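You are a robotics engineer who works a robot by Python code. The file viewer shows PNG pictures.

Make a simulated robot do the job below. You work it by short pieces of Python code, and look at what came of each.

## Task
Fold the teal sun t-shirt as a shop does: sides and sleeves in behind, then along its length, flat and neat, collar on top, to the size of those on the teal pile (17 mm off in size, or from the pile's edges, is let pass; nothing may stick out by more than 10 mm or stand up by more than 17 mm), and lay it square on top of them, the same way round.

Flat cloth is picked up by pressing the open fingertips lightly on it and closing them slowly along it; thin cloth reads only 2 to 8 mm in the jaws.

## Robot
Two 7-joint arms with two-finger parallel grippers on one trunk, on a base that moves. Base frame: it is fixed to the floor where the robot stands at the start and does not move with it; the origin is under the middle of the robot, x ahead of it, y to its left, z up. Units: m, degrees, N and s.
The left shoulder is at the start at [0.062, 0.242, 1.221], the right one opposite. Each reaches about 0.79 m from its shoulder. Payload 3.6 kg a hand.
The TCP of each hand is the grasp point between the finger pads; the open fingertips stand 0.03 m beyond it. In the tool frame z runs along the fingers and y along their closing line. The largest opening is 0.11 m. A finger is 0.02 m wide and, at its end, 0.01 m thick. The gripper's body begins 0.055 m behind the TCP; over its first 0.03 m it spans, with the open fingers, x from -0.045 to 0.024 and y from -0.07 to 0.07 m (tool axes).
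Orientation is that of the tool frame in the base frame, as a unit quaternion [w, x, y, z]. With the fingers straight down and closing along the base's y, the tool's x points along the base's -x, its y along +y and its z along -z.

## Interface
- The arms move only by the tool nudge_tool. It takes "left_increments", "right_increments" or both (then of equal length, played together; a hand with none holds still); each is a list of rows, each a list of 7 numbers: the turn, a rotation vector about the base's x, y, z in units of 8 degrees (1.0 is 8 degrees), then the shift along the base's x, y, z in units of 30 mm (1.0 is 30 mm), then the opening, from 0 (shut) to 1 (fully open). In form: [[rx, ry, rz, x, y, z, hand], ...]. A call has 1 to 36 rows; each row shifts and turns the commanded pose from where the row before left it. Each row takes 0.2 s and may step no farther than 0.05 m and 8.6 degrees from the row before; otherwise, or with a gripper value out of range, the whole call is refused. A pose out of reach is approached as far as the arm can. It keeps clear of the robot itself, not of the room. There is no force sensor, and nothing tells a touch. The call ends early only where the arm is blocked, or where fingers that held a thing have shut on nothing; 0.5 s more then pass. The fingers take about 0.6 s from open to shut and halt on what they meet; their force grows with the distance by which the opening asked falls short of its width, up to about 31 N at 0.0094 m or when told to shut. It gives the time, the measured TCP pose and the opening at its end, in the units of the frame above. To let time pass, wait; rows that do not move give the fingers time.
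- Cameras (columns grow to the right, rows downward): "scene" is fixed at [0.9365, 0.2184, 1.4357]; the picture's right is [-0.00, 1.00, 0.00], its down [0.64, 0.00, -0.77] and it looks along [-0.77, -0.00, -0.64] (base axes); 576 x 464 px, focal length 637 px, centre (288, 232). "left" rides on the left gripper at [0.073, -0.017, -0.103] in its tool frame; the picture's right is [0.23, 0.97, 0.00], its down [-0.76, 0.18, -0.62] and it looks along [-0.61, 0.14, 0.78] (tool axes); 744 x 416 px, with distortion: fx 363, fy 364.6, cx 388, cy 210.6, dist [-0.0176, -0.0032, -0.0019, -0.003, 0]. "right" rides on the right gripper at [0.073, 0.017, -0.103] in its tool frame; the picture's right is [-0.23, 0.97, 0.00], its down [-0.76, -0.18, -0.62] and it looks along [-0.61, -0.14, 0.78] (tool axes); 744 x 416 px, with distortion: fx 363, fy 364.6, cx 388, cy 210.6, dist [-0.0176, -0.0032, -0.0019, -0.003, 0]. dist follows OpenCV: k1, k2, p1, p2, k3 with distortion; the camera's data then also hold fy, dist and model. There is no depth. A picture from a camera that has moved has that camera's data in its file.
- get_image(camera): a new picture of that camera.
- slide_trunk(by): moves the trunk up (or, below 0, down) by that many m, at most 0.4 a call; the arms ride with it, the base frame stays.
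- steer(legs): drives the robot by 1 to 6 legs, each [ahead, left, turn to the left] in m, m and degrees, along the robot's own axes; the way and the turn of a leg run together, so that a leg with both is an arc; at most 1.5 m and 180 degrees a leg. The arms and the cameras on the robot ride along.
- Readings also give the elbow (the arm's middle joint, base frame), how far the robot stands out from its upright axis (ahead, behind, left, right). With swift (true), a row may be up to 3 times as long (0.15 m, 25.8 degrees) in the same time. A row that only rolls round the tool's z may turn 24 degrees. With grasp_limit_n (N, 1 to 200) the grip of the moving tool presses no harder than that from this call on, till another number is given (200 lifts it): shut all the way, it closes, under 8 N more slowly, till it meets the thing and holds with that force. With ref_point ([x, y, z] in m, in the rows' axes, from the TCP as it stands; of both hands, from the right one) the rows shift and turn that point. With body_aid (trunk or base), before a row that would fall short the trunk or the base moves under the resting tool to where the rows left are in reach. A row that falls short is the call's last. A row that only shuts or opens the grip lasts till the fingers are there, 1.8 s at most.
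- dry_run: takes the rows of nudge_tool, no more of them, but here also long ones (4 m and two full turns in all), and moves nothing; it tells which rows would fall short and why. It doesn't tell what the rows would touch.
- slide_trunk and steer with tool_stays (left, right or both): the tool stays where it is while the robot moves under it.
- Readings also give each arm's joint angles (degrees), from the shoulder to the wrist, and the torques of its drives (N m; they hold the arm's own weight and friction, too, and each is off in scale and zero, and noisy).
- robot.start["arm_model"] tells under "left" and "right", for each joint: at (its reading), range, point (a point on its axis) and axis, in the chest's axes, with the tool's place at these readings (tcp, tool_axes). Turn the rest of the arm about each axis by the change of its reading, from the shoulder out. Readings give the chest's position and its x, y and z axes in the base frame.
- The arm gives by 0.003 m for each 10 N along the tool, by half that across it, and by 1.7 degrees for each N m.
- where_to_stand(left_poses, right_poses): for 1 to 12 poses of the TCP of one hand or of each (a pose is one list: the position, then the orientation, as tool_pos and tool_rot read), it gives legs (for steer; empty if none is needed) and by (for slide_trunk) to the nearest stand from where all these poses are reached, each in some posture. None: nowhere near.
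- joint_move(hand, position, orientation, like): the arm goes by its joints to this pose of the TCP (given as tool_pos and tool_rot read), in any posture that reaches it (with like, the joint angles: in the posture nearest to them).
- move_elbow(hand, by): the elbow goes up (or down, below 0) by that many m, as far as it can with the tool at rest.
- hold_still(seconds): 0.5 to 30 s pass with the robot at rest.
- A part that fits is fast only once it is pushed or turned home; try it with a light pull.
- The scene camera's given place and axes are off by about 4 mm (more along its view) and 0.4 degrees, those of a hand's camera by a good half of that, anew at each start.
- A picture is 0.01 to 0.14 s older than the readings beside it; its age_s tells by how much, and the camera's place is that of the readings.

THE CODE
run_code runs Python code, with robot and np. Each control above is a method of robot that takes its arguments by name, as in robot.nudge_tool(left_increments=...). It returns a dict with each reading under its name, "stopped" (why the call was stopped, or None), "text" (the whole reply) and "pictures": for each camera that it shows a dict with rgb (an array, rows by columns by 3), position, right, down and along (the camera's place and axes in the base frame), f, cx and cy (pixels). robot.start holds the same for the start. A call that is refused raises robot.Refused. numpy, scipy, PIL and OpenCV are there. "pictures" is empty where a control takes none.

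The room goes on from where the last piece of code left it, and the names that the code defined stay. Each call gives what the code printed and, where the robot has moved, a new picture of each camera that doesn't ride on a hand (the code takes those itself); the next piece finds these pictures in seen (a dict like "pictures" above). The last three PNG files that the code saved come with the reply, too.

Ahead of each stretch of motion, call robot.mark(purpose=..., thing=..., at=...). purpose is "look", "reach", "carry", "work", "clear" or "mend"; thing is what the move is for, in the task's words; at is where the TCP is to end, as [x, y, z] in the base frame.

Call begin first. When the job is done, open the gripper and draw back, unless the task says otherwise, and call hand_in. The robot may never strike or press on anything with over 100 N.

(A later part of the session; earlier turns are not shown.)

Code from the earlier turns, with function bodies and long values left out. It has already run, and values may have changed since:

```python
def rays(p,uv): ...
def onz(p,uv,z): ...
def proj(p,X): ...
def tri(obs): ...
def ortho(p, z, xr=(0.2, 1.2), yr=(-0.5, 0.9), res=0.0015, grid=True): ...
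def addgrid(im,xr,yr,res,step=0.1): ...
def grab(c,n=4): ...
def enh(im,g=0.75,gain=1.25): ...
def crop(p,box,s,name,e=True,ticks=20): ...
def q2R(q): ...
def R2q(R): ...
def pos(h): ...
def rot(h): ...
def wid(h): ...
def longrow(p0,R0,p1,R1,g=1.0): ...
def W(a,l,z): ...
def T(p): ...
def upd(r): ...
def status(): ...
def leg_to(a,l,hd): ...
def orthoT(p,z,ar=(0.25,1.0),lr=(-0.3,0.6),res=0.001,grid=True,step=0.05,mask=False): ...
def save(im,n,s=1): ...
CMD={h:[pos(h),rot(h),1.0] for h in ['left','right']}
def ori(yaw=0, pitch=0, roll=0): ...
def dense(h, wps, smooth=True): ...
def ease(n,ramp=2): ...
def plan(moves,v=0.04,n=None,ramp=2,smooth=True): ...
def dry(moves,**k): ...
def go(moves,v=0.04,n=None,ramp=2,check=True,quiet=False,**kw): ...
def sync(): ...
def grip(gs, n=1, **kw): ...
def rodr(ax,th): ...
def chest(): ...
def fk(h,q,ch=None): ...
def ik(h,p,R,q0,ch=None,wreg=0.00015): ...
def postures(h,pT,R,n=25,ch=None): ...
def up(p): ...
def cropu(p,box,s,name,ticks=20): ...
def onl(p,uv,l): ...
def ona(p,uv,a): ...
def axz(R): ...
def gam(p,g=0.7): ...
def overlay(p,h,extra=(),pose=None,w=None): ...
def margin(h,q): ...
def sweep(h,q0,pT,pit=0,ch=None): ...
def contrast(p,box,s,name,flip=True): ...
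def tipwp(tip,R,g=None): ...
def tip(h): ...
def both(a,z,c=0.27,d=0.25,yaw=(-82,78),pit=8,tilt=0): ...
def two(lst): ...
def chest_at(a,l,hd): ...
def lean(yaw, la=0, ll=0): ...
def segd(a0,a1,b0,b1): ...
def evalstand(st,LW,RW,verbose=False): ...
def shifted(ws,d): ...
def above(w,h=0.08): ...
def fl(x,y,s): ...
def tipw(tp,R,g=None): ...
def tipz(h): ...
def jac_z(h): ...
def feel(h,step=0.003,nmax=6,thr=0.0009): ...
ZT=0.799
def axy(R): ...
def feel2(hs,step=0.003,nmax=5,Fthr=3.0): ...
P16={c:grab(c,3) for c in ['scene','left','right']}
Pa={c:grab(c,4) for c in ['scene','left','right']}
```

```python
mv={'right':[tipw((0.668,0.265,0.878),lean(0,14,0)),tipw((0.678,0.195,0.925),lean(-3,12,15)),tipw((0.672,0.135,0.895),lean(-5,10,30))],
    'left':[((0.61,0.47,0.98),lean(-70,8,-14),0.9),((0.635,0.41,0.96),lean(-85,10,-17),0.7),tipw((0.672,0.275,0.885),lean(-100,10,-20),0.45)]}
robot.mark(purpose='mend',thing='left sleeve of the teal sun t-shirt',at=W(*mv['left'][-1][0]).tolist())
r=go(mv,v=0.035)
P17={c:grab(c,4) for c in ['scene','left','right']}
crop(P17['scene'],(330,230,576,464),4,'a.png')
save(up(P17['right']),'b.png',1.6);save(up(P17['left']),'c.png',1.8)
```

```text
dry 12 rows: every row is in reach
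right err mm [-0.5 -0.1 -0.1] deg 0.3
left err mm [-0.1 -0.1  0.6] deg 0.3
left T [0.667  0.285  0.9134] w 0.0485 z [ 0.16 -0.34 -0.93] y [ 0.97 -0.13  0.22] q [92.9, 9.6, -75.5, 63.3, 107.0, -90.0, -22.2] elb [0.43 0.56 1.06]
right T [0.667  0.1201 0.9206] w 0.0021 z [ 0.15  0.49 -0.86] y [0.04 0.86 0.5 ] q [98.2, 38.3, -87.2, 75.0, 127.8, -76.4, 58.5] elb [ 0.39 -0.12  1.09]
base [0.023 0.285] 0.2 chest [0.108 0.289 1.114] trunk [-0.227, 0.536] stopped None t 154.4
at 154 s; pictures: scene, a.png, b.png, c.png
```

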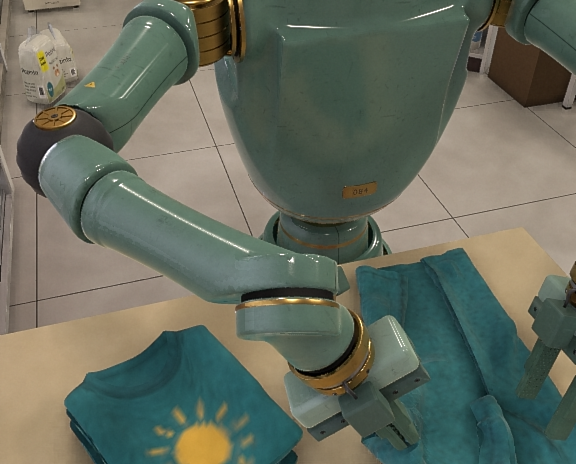

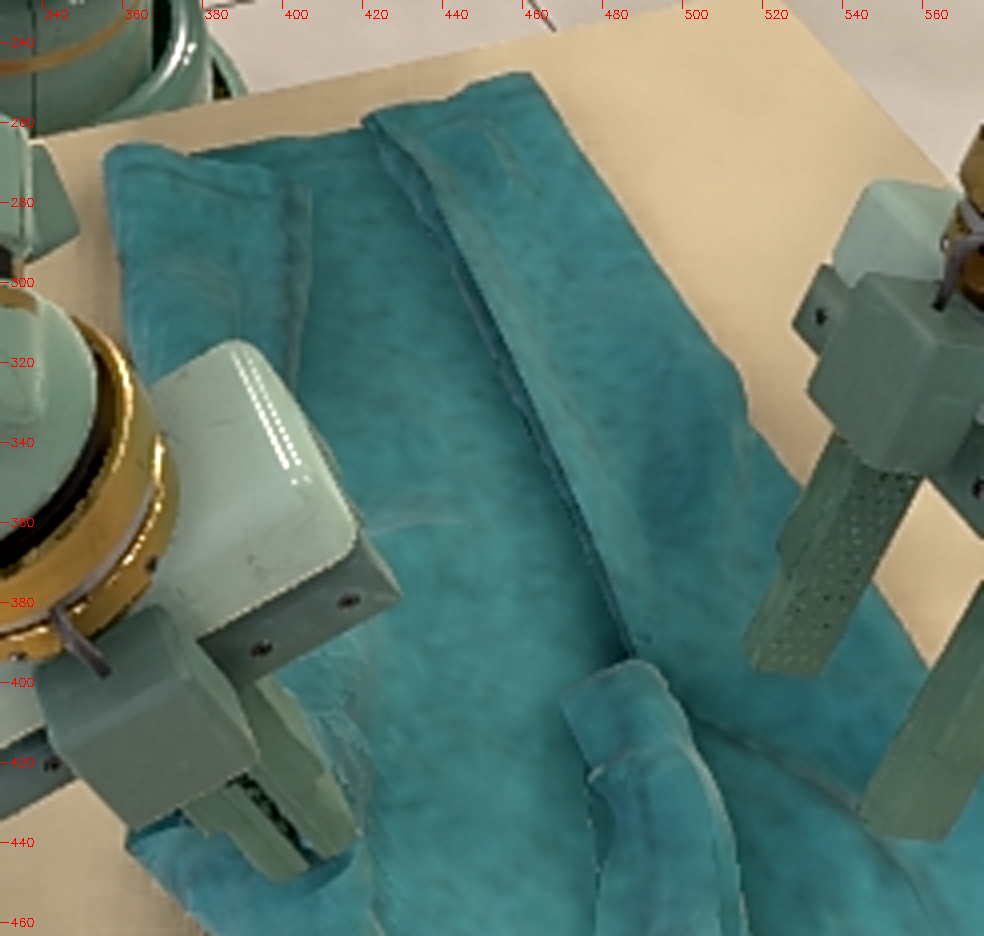

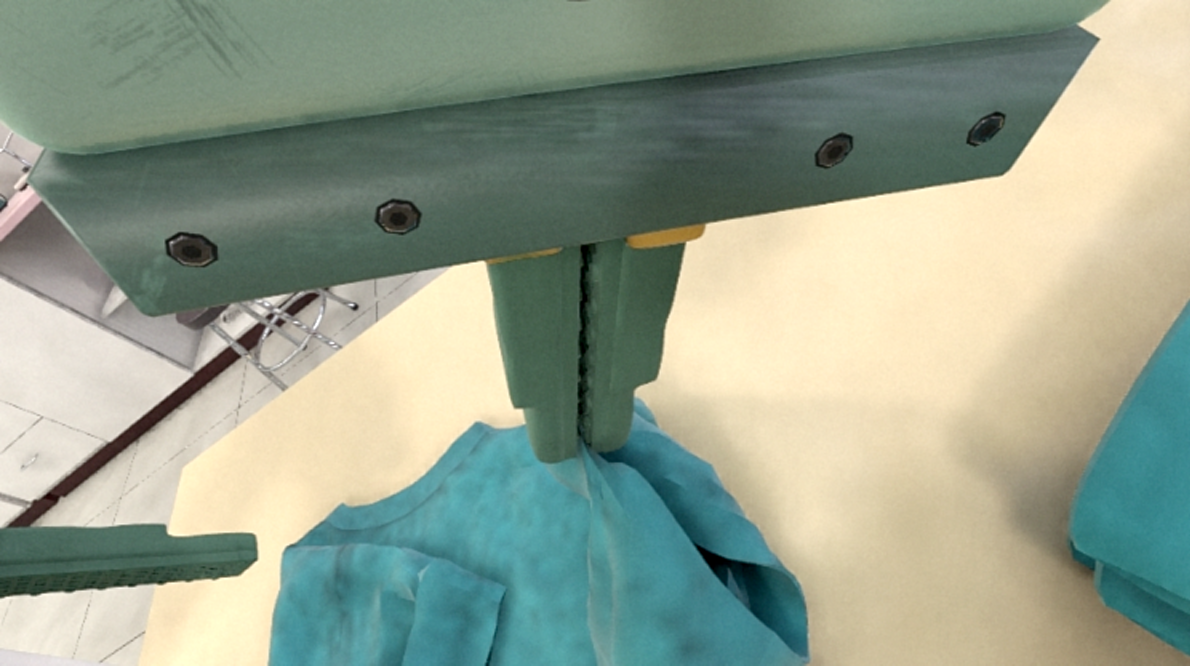

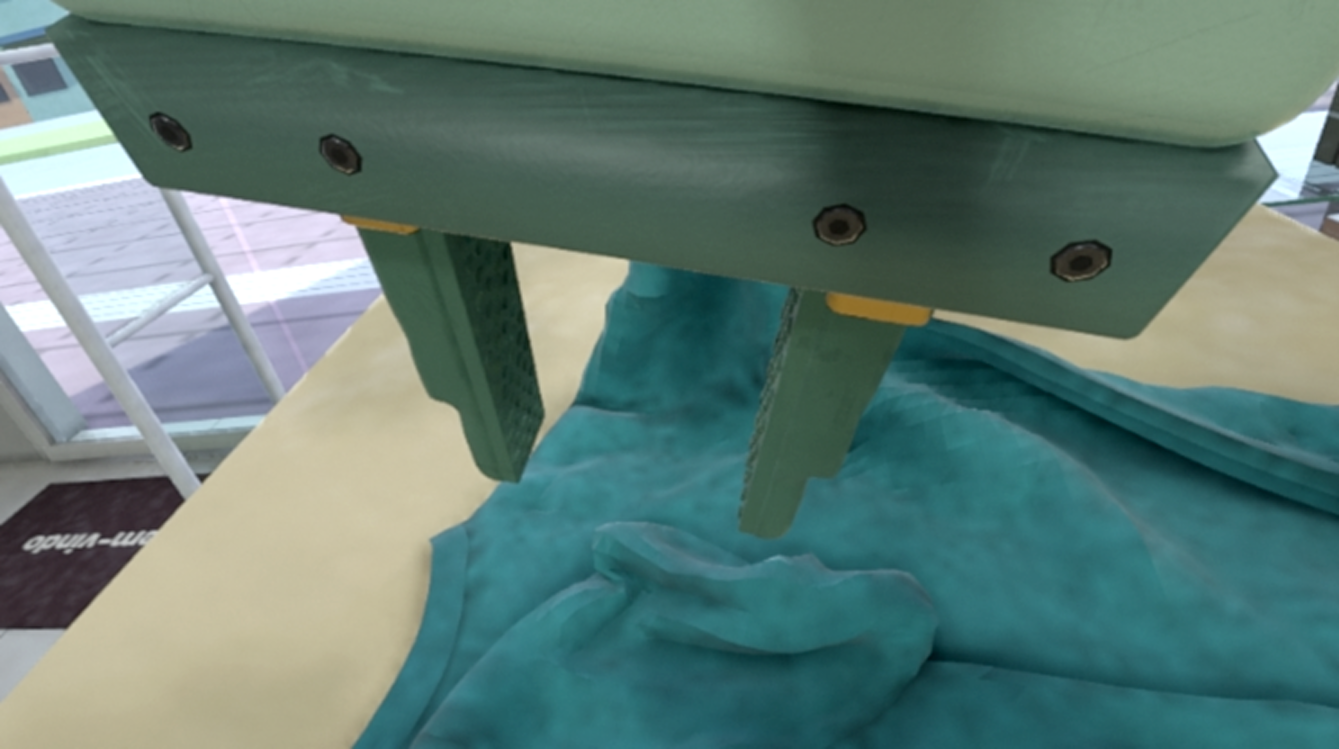

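```python
save(np.hstack([orthoT(P16['scene'],ZT+0.005,(0.30,0.72),(0.10,0.45),0.0006),orthoT(P17['scene'],ZT+0.005,(0.30,0.72),(0.10,0.45),0.0006)]),'a.png')
save(np.hstack([orthoT(P17['right'],0.812,(0.58,0.80),(0.08,0.38),0.0004,step=0.02),orthoT(P17['left'],0.812,(0.58,0.80),(0.08,0.38),0.0004,step=0.02)]),'b.png')
cropu(P17['right'],(380,0,590,170),5,'c.png')
for nm,u0,u1 in [('rneck',fl(478,421,1.6),fl(430,540,1.8)),('ridge',fl(432,560,1.6),fl(595,530,1.8))]:
    X,e=tri([(P17['right'],u0),(P17['left'],u1)]);print(nm,T(X).round(4),e)
print(T(onz(P17['right'],[fl(504,586,1.6)],0.806)),T(onz(P17['right'],[fl(504,586,1.6)],0.812)))
```

```text
rneck [0.7709 0.2143 0.8073] [array([0.1, 0.2]), array([-0.2, -0.1])]
ridge [0.6984 0.2346 0.8298] [array([-0.3, -1.3]), array([1.2, 0.6])]
[[0.68664246 0.21880545 0.806     ]] [[0.6834919  0.21509958 0.812     ]]
at 154 s; pictures: a.png, b.png, c.png
```

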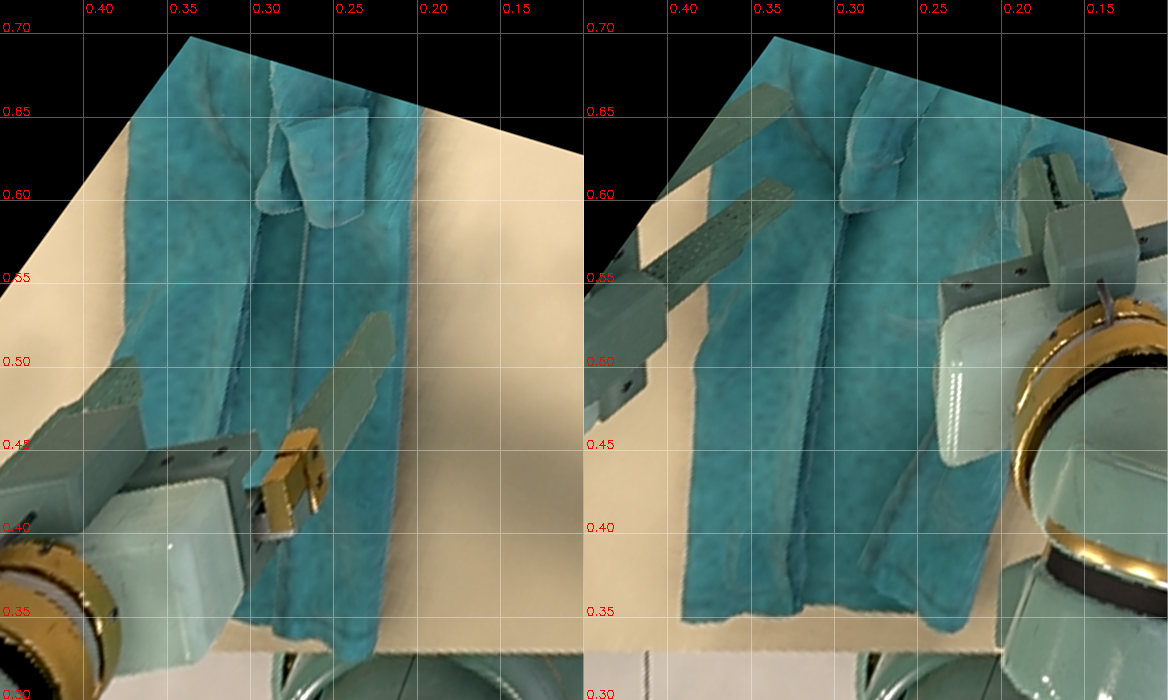

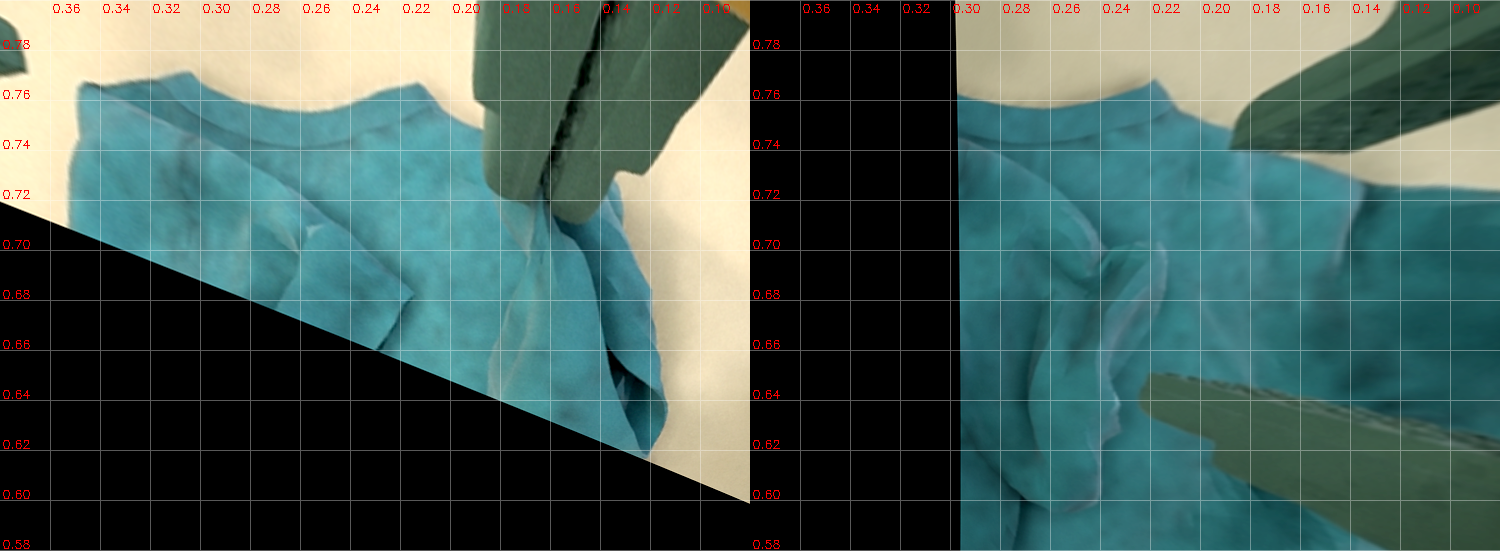

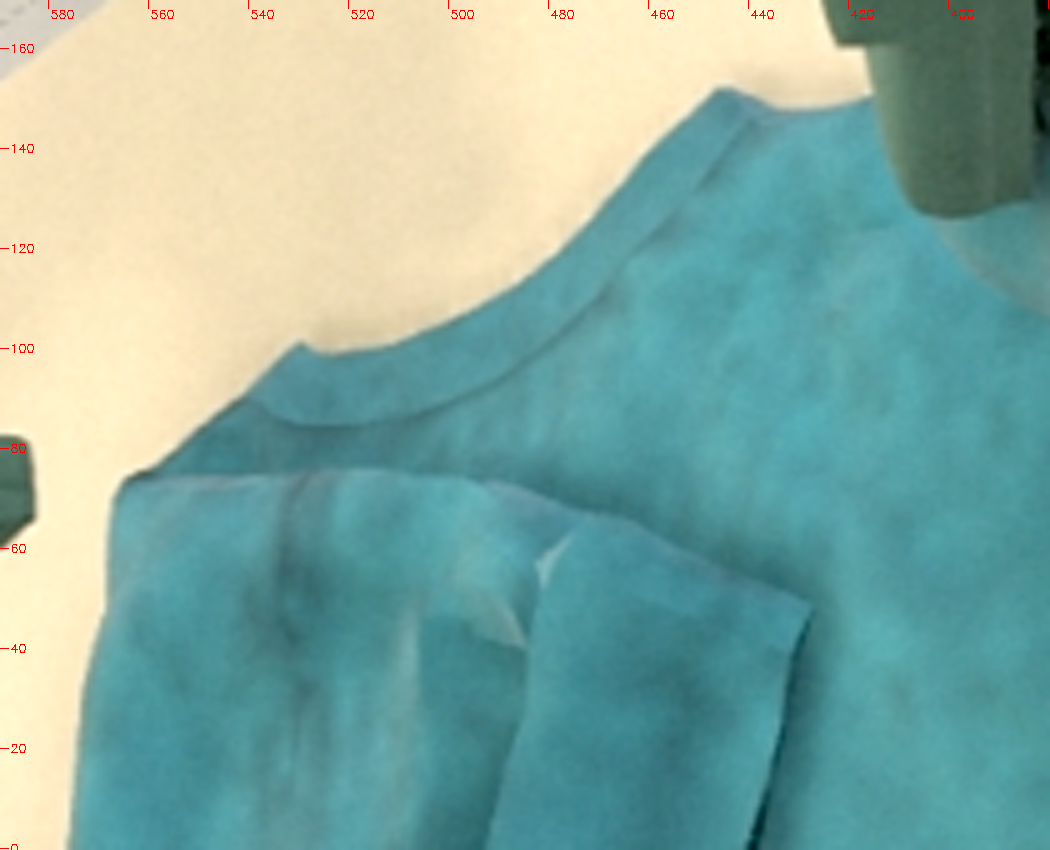

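```python
Rl=lean(-108,12,-14)
robot.mark(purpose='mend',thing='left sleeve of the teal sun t-shirt',at=W(0.686,0.234,0.84).tolist())
r=go({'left':[tipw((0.689,0.236,0.845),Rl,0.33),tipw((0.692,0.226,0.8115),Rl,0.33)]},v=0.025,ramp=1)
Pa={c:grab(c,3) for c in ['left','right']}
cropu(gam(Pa['left']),(280,40,550,270),3,'a.png');cropu(Pa['right'],(380,0,590,170),4,'b.png')
```

```text
dry 5 rows: every row is in reach
left err mm [-0.3  0.6  3.5] deg 0.3
left T [0.6856 0.2337 0.8435] w 0.0361 z [ 0.2  -0.24 -0.95] y [ 0.92 -0.28  0.26] q [89.2, -7.7, -78.0, 38.5, 96.4, -83.0, -39.6] elb [0.42 0.46 1.04]
right T [0.6666 0.1205 0.921 ] w 0.0021 z [ 0.15  0.49 -0.86] y [0.04 0.86 0.5 ] q [98.2, 38.3, -87.2, 74.9, 127.7, -76.4, 58.5] elb [ 0.39 -0.12  1.09]
base [0.023 0.285] 0.2 chest [0.107 0.289 1.114] trunk [-0.227, 0.536] stopped None t 156.0
at 156 s; pictures: scene, a.png, b.png
```

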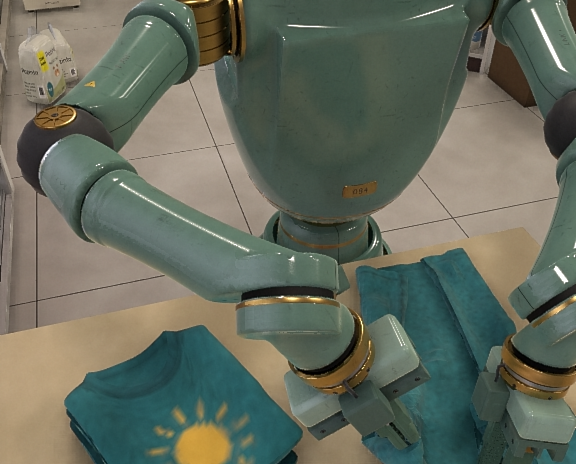

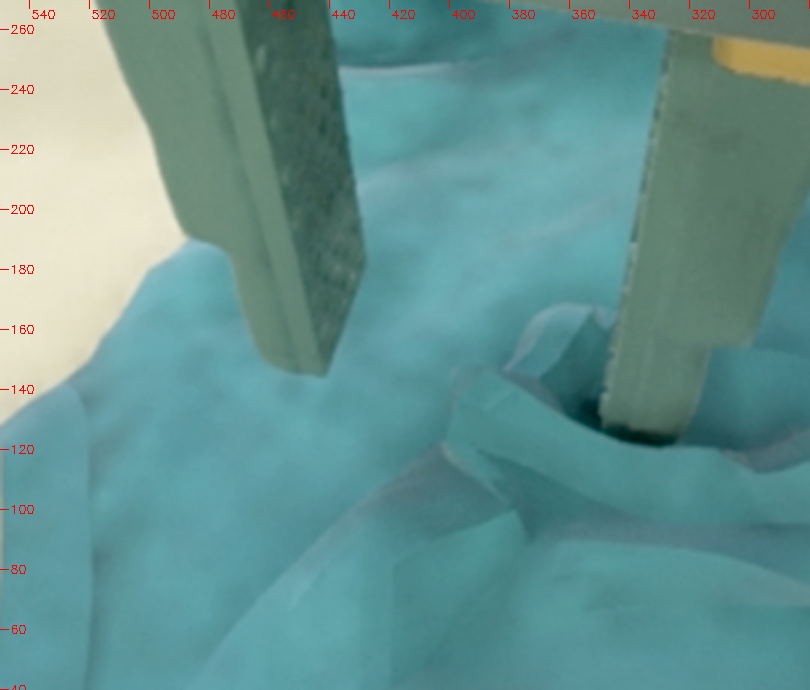

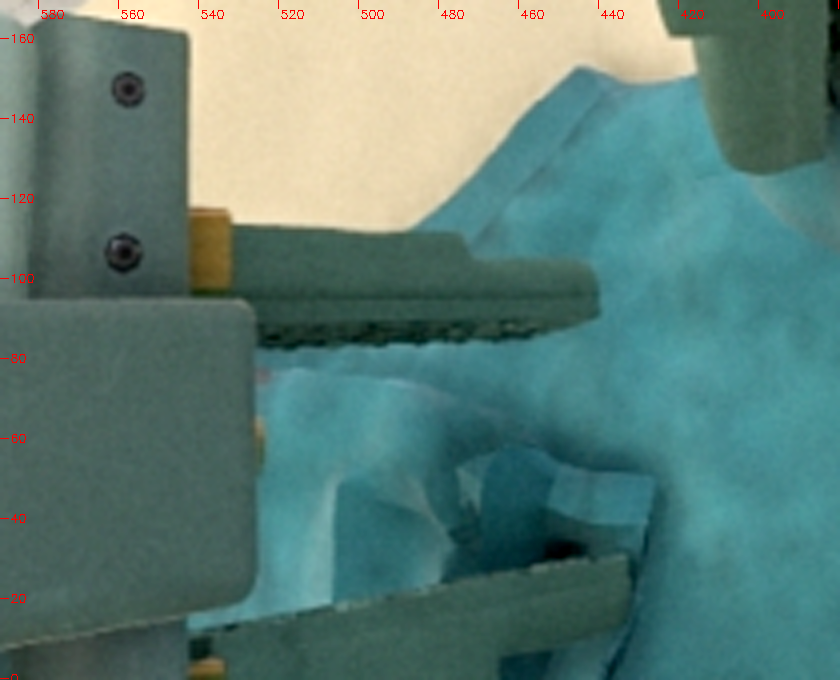

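```python
r=go({'left':[(T(CMD['left'][0])-0.015*axy(CMD['left'][1])+[0,0,0.003],None,0.0)]},n=4,ramp=0,check=False,quiet=True)
grip({'left':0.0});print(tipz('left'))
Pb=grab('right',1)
assert wid('left')>0.0015
r=go({'left':[tipw((0.683,0.262,0.848),lean(-105,12,-10)),tipw((0.69,0.325,0.90),lean(-100,10,-5)),tipw((0.693,0.385,0.915),lean(-98,10,-5))]},v=0.03,ramp=1)
Pa={c:grab(c,2) for c in ['scene','left','right']}
cropu(Pb,(380,0,590,170),3,'a.png');save(up(Pa['right']),'b.png',1.8);save(up(Pa['left']),'c.png',1.5)
```

```text
grip {'left': 0.003} None
[0.6779191  0.23039028 0.81135146]
dry 8 rows: every row is in reach
left err mm [-0.3  0.7  0.8] deg 0.2
left T [0.6875 0.3883 0.9452] w 0.003 z [ 0.17 -0.08 -0.98] y [ 0.97 -0.13  0.18] q [99.0, 15.7, -78.1, 62.5, 111.5, -106.0, -19.0] elb [0.43 0.59 1.1 ]
right T [0.6669 0.1204 0.9207] w 0.0021 z [ 0.15  0.49 -0.86] y [0.04 0.86 0.5 ] q [98.1, 38.3, -87.2, 74.9, 127.7, -76.4, 58.4] elb [ 0.39 -0.12  1.09]
base [0.023 0.285] 0.2 chest [0.107 0.289 1.114] trunk [-0.227, 0.536] stopped None t 159.3
at 160 s; pictures: scene, a.png, b.png, c.png
```

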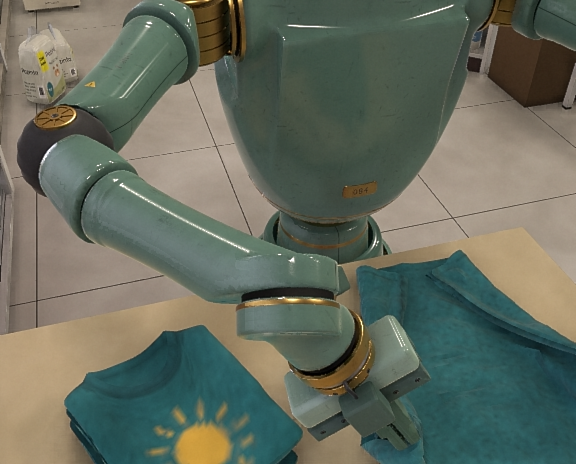

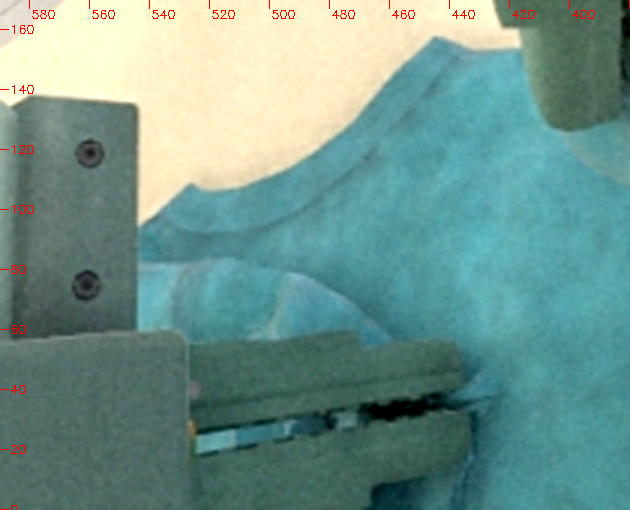

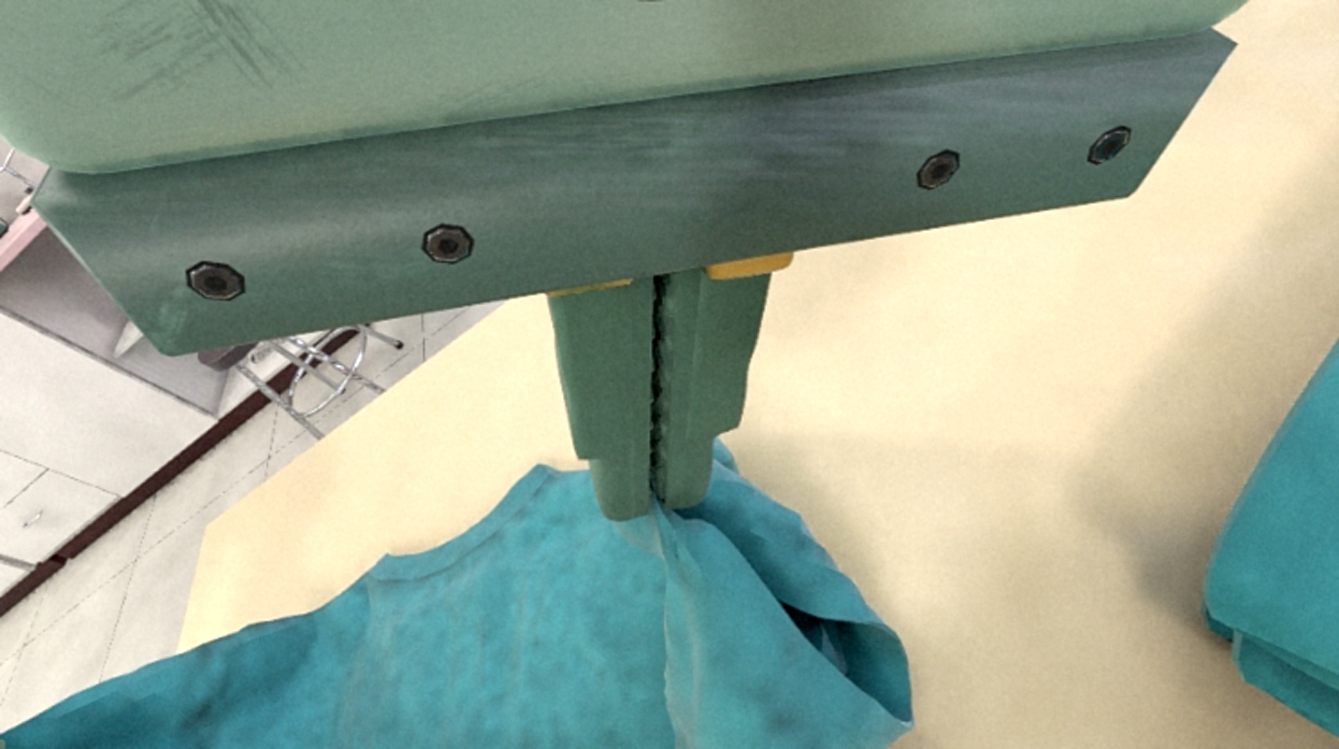

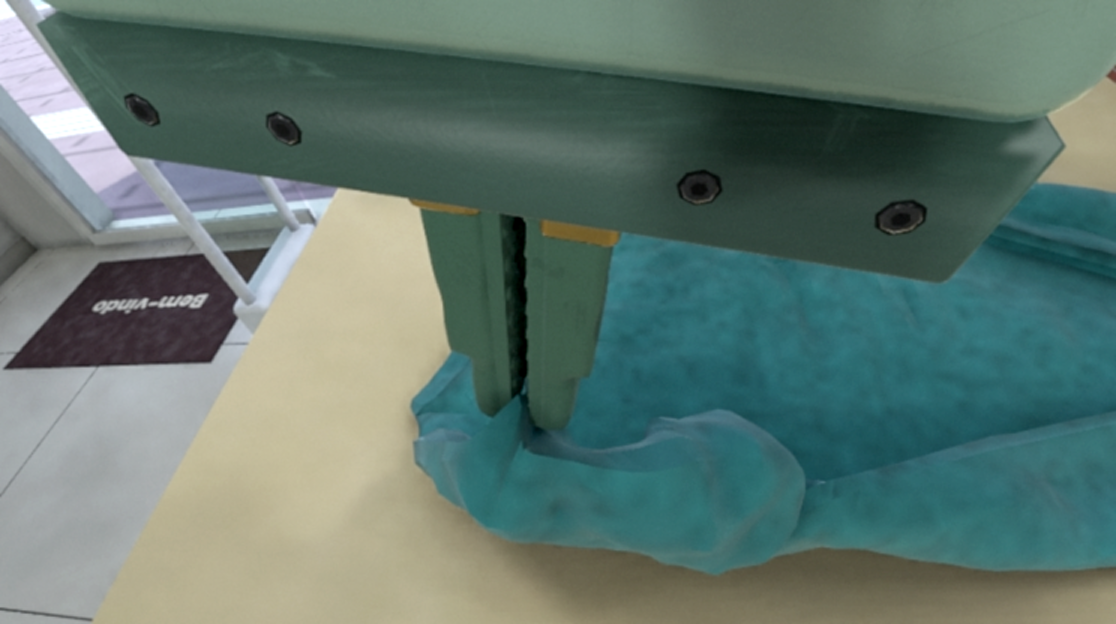

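```python
r=go({'left':[tipw((0.695,0.335,0.897),lean(-98,10,-5)),tipw((0.695,0.27,0.852),lean(-98,12,-4)),tipw((0.693,0.228,0.817),lean(-98,14,-2))]},v=0.025,ramp=1)
Pa={c:grab(c,2) for c in ['scene','left','right']}
save(orthoT(Pa['scene'],ZT+0.005,(0.30,0.72),(0.10,0.47),0.0006),'a.png');save(up(Pa['right']),'b.png',1.8);save(up(Pa['left']),'c.png',1.5)
```

```text
dry 9 rows: every row is in reach
left err mm [-0.   0.3  0.2] deg 0.2
left T [0.6857 0.2293 0.8463] w 0.003 z [ 0.24 -0.04 -0.97] y [ 0.96 -0.13  0.24] q [92.0, -17.1, -82.2, 26.5, 93.2, -88.3, -27.3] elb [0.41 0.41 1.06]
right T [0.667  0.1205 0.9208] w 0.0021 z [ 0.15  0.49 -0.86] y [0.04 0.86 0.5 ] q [98.1, 38.2, -87.2, 74.9, 127.7, -76.4, 58.4] elb [ 0.39 -0.12  1.09]
base [0.023 0.285] 0.2 chest [0.108 0.289 1.114] trunk [-0.227, 0.536] stopped None t 161.9
at 162 s; pictures: scene, a.png, b.png, c.png
```

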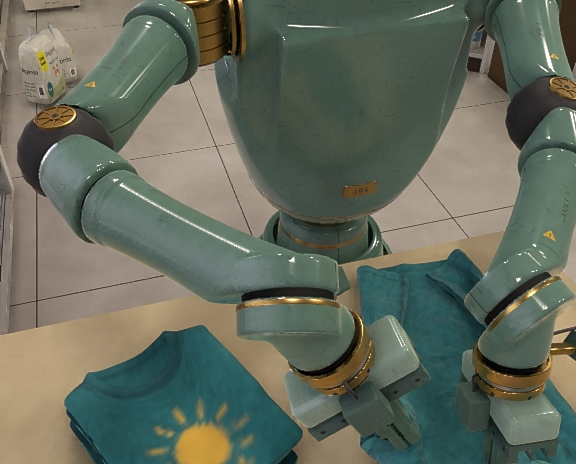

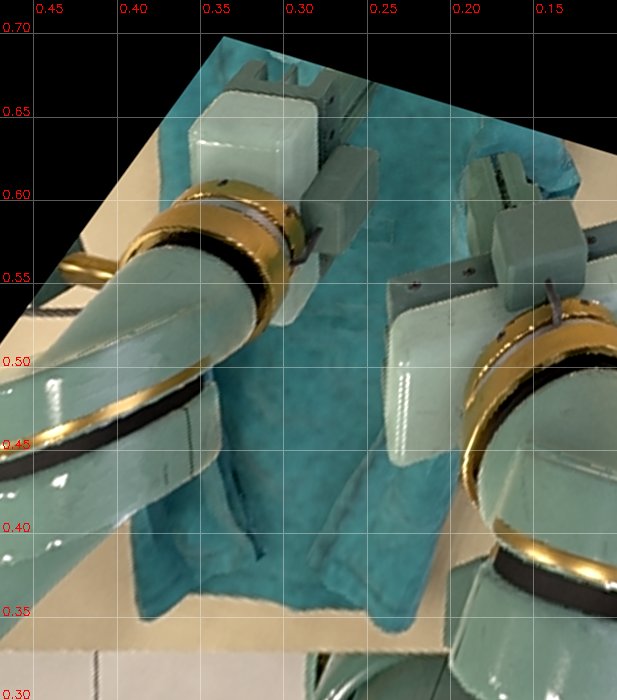

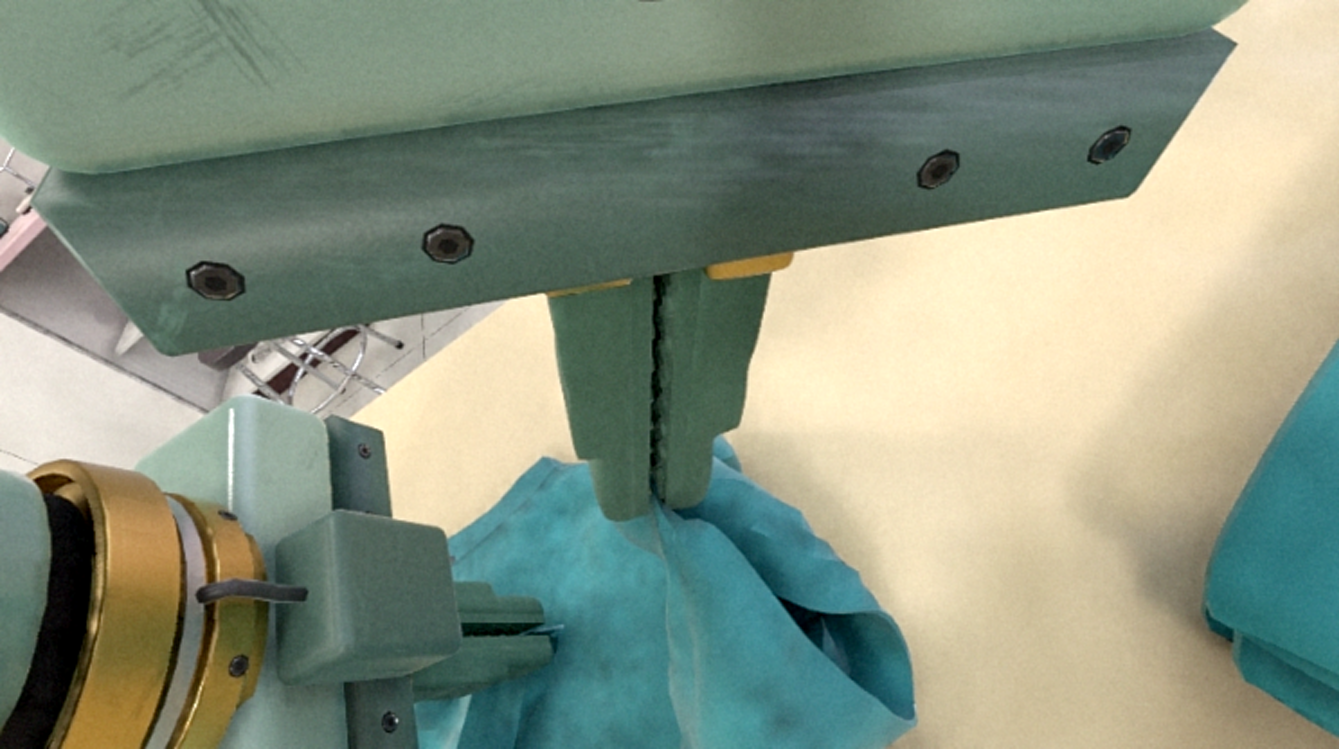

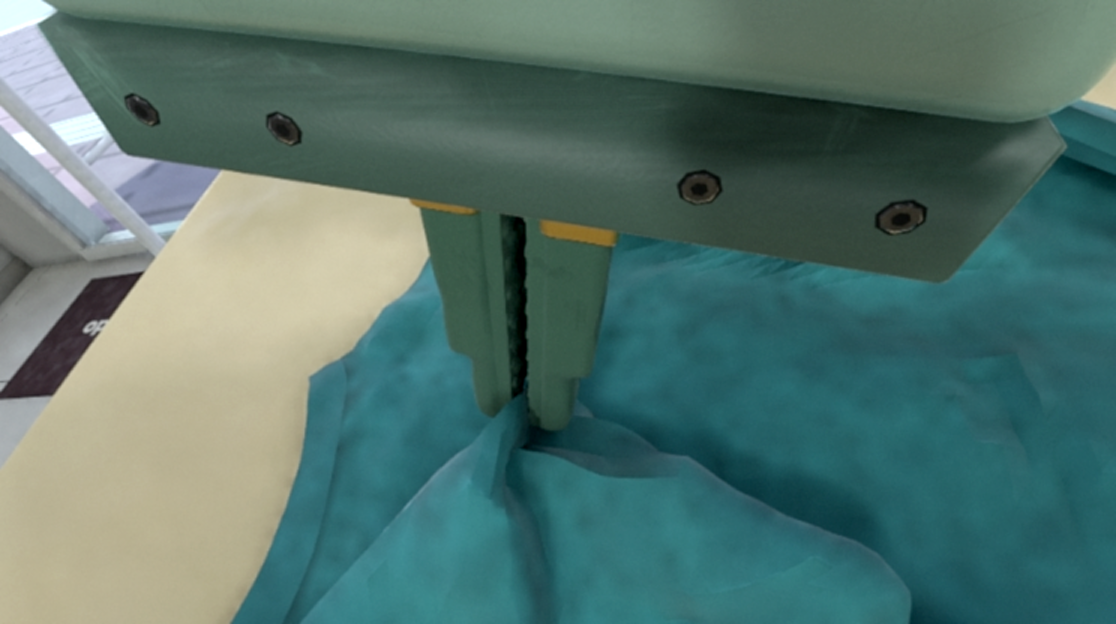

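```python
robot.mark(purpose='clear',thing='left sleeve of the teal sun t-shirt',at=W(0.60,0.45,0.97).tolist())
pL=T(CMD['left'][0])
r=go({'left':[(pL+[0.002,0,0.004],None,0.18)]},n=2,ramp=0,check=False,quiet=True)
pL=T(CMD['left'][0])
r=go({'left':[(pL-0.04*axz(CMD['left'][1]),None,0.25),((0.65,0.32,0.95),lean(-80,8,-3),0.6),((0.62,0.44,0.98),lean(-60,3,-3),1.0)]},v=0.046)
Pa={c:grab(c,3) for c in ['scene','left','right']}
save(orthoT(Pa['scene'],ZT+0.005,(0.30,0.72),(0.10,0.47),0.0006),'a.png');save(up(Pa['right']),'b.png',1.8);save(up(Pa['left']),'c.png',1.8)
```

```text
dry 9 rows: every row is in reach
left err mm [0.5 0.2 0.6] deg 0.1
left T [0.6205 0.4402 0.9806] w 0.1097 z [ 0.05 -0.05 -1.  ] y [0.87 0.5  0.02] q [106.5, 28.9, -84.9, 80.8, 129.5, -114.2, 29.7] elb [0.41 0.66 1.13]
right T [0.6669 0.1202 0.9206] w 0.0021 z [ 0.15  0.49 -0.86] y [0.04 0.86 0.5 ] q [98.0, 38.2, -87.2, 74.8, 127.7, -76.3, 58.3] elb [ 0.39 -0.12  1.09]
base [0.023 0.285] 0.2 chest [0.108 0.289 1.115] trunk [-0.227, 0.536] stopped None t 165.1
at 165 s; pictures: scene, a.png, b.png, c.png
```

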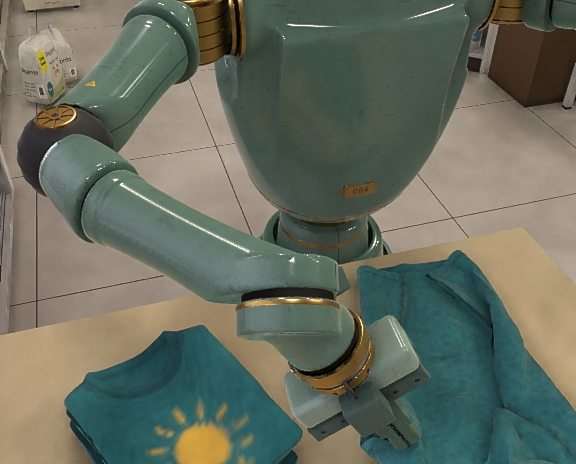

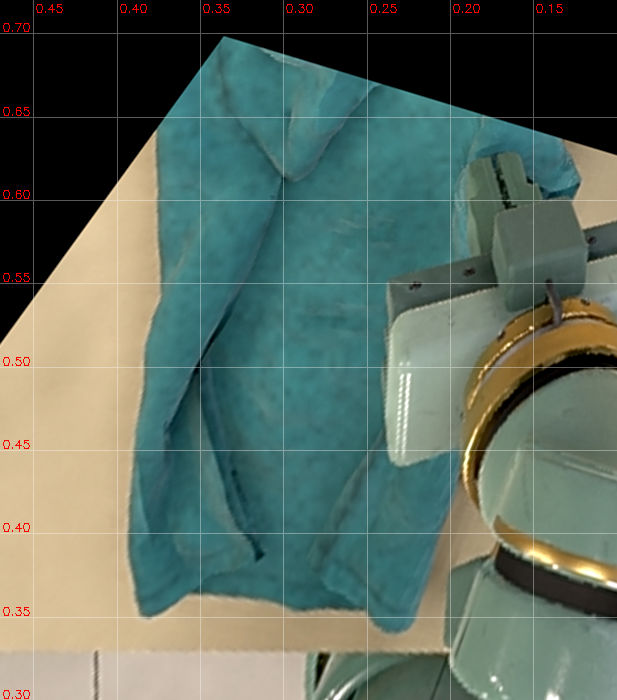

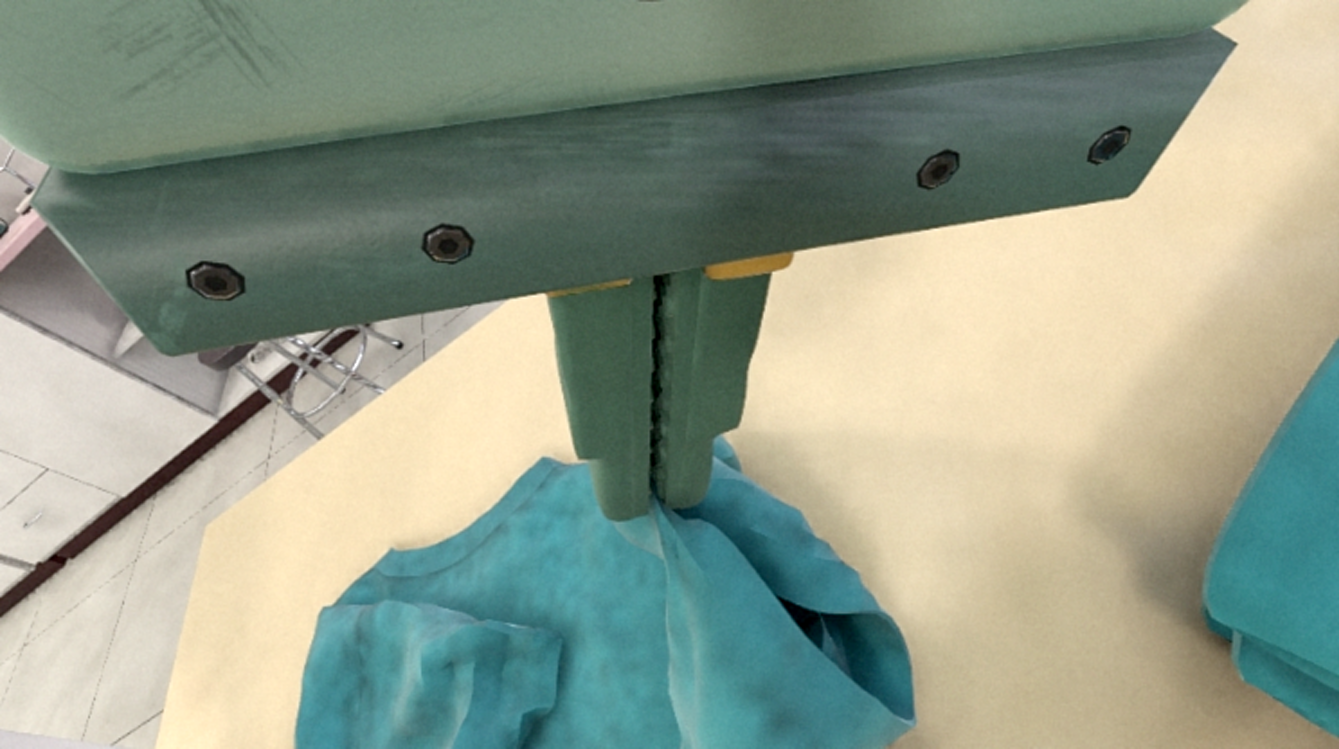

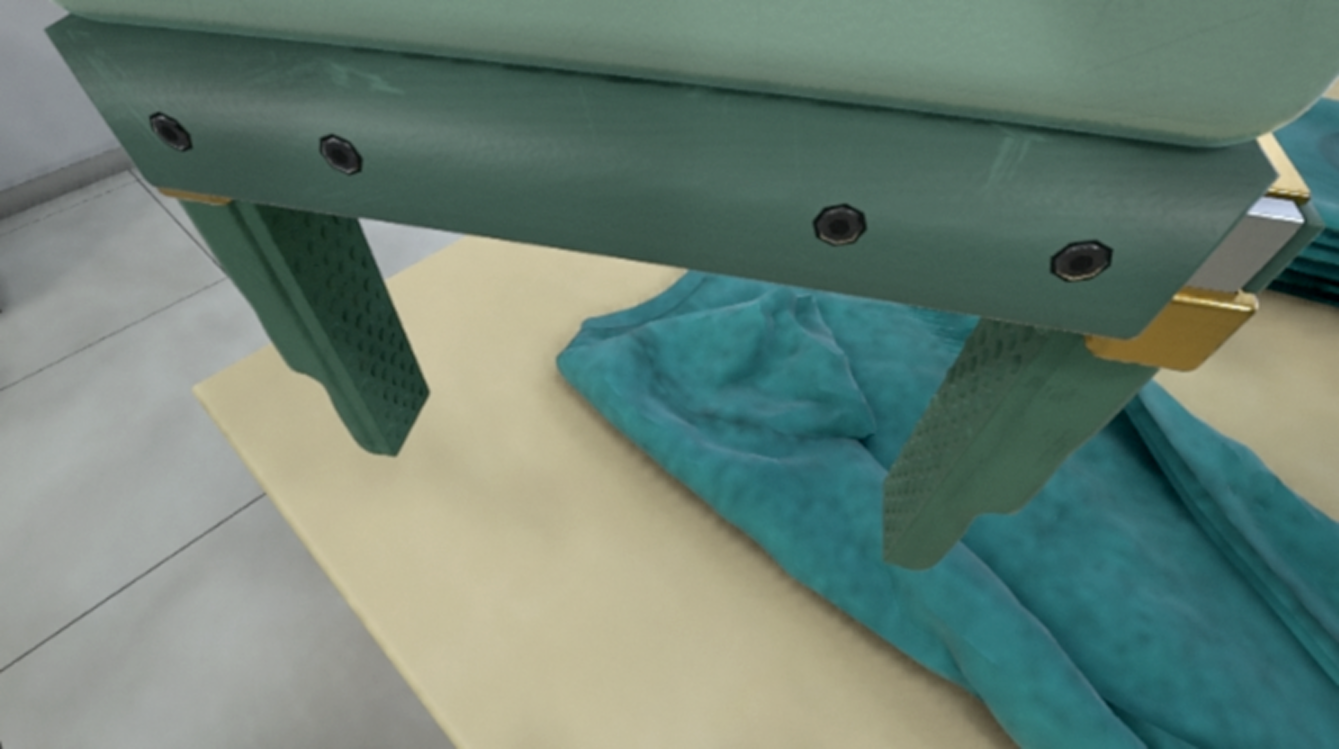

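```python
robot.mark(purpose='mend',thing='right hem corner of the teal sun t-shirt',at=W(0.385,0.28,0.84).tolist())
r=go({'left':[((0.48,0.38,0.98),lean(-25),0.7),tipw((0.385,0.30,0.895),lean(0),0.45)]},v=0.046)
P18={c:grab(c,3) for c in ['scene','left','right']}
save(up(P18['left']),'a.png',1.8);save(orthoT(P18['left'],0.812,(0.30,0.54),(0.15,0.43),0.0003,step=0.02),'b.png')
```

```text
dry 10 rows: every row is in reach
left err mm [-0.7  0.3  1.1] deg 0.0
left T [0.3843 0.3003 0.9261] w 0.0497 z [ 0.  0. -1.] y [-0.  1.  0.] q [120.5, 13.1, -104.6, 121.1, 124.9, -85.9, 129.1] elb [0.42 0.58 1.2 ]
right T [0.6669 0.1204 0.9208] w 0.0021 z [ 0.15  0.49 -0.86] y [0.04 0.86 0.5 ] q [98.0, 38.2, -87.2, 74.8, 127.7, -76.3, 58.3] elb [ 0.39 -0.12  1.09]
base [0.023 0.285] 0.2 chest [0.107 0.289 1.115] trunk [-0.227, 0.536] stopped None t 167.6
at 168 s; pictures: scene, a.png, b.png
```

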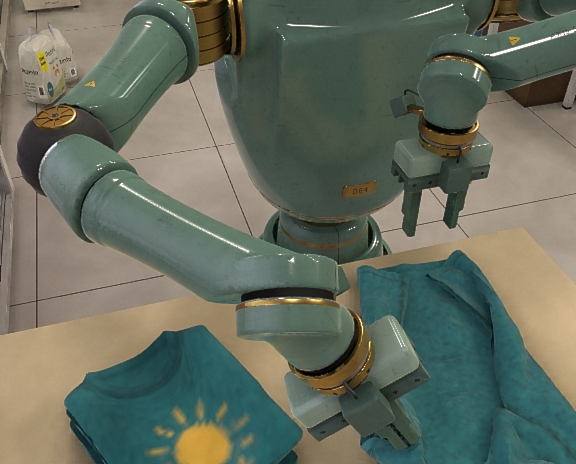

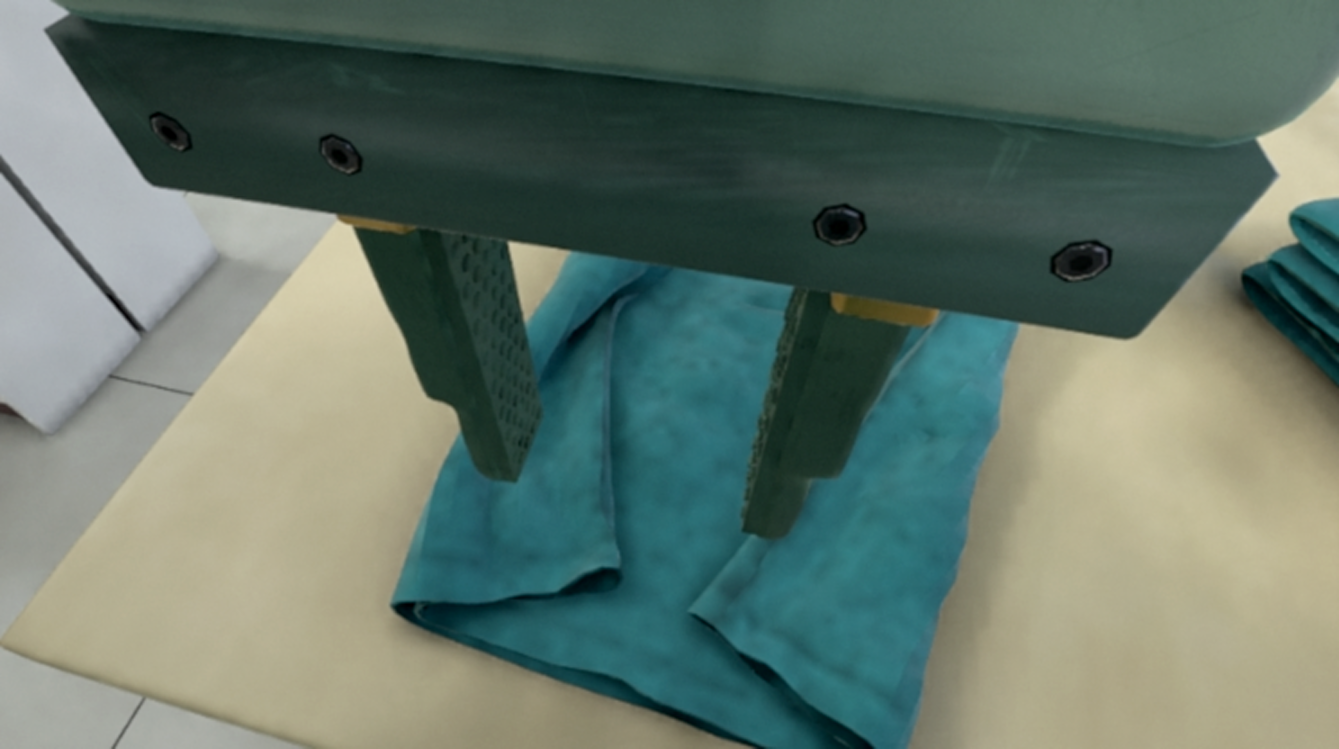

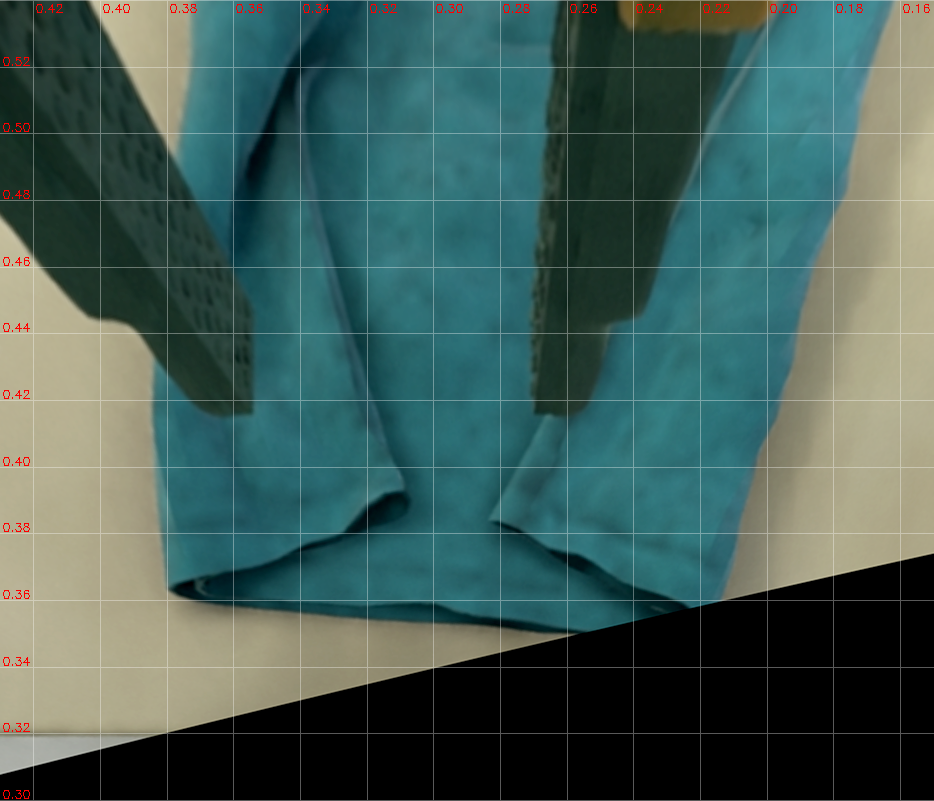

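```python
Rl=lean(-26)
r=go({'left':[tipw((0.400,0.271,0.84),Rl,0.32),tipw((0.400,0.271,0.8075),Rl,0.32)]},v=0.03,ramp=1)
Pb=grab('left',1)
r=go({'left':[(T(CMD['left'][0])-0.0155*axy(CMD['left'][1])+[0,0,0.001],None,0.0)]},n=4,ramp=0,check=False,quiet=True)
grip({'left':0.0});print(tipz('left'))
Pc=grab('left',1)
cropu(gam(Pb),(280,40,550,270),3,'a.png');cropu(gam(Pc),(280,40,550,270),3,'b.png')
```

```text
dry 8 rows: every row is in reach
left err mm [-0.5  0.   0.7] deg 0.2
left T [0.3995 0.271  0.8382] w 0.0357 z [-0. -0. -1.] y [ 0.44  0.9  -0.  ] q [104.6, 7.7, -106.8, 111.7, 111.3, -87.9, 104.2] elb [0.44 0.55 1.11]
right T [0.667  0.1203 0.9208] w 0.0021 z [ 0.15  0.49 -0.86] y [0.04 0.86 0.5 ] q [98.3, 38.3, -87.1, 75.1, 127.8, -76.5, 58.6] elb [ 0.39 -0.12  1.09]
base [0.023 0.285] 0.2 chest [0.108 0.289 1.113] trunk [-0.227, 0.536] stopped None t 169.6
grip {'left': 0.0023} None
[0.3936571  0.25737645 0.8096003 ]
at 171 s; pictures: scene, a.png, b.png
```

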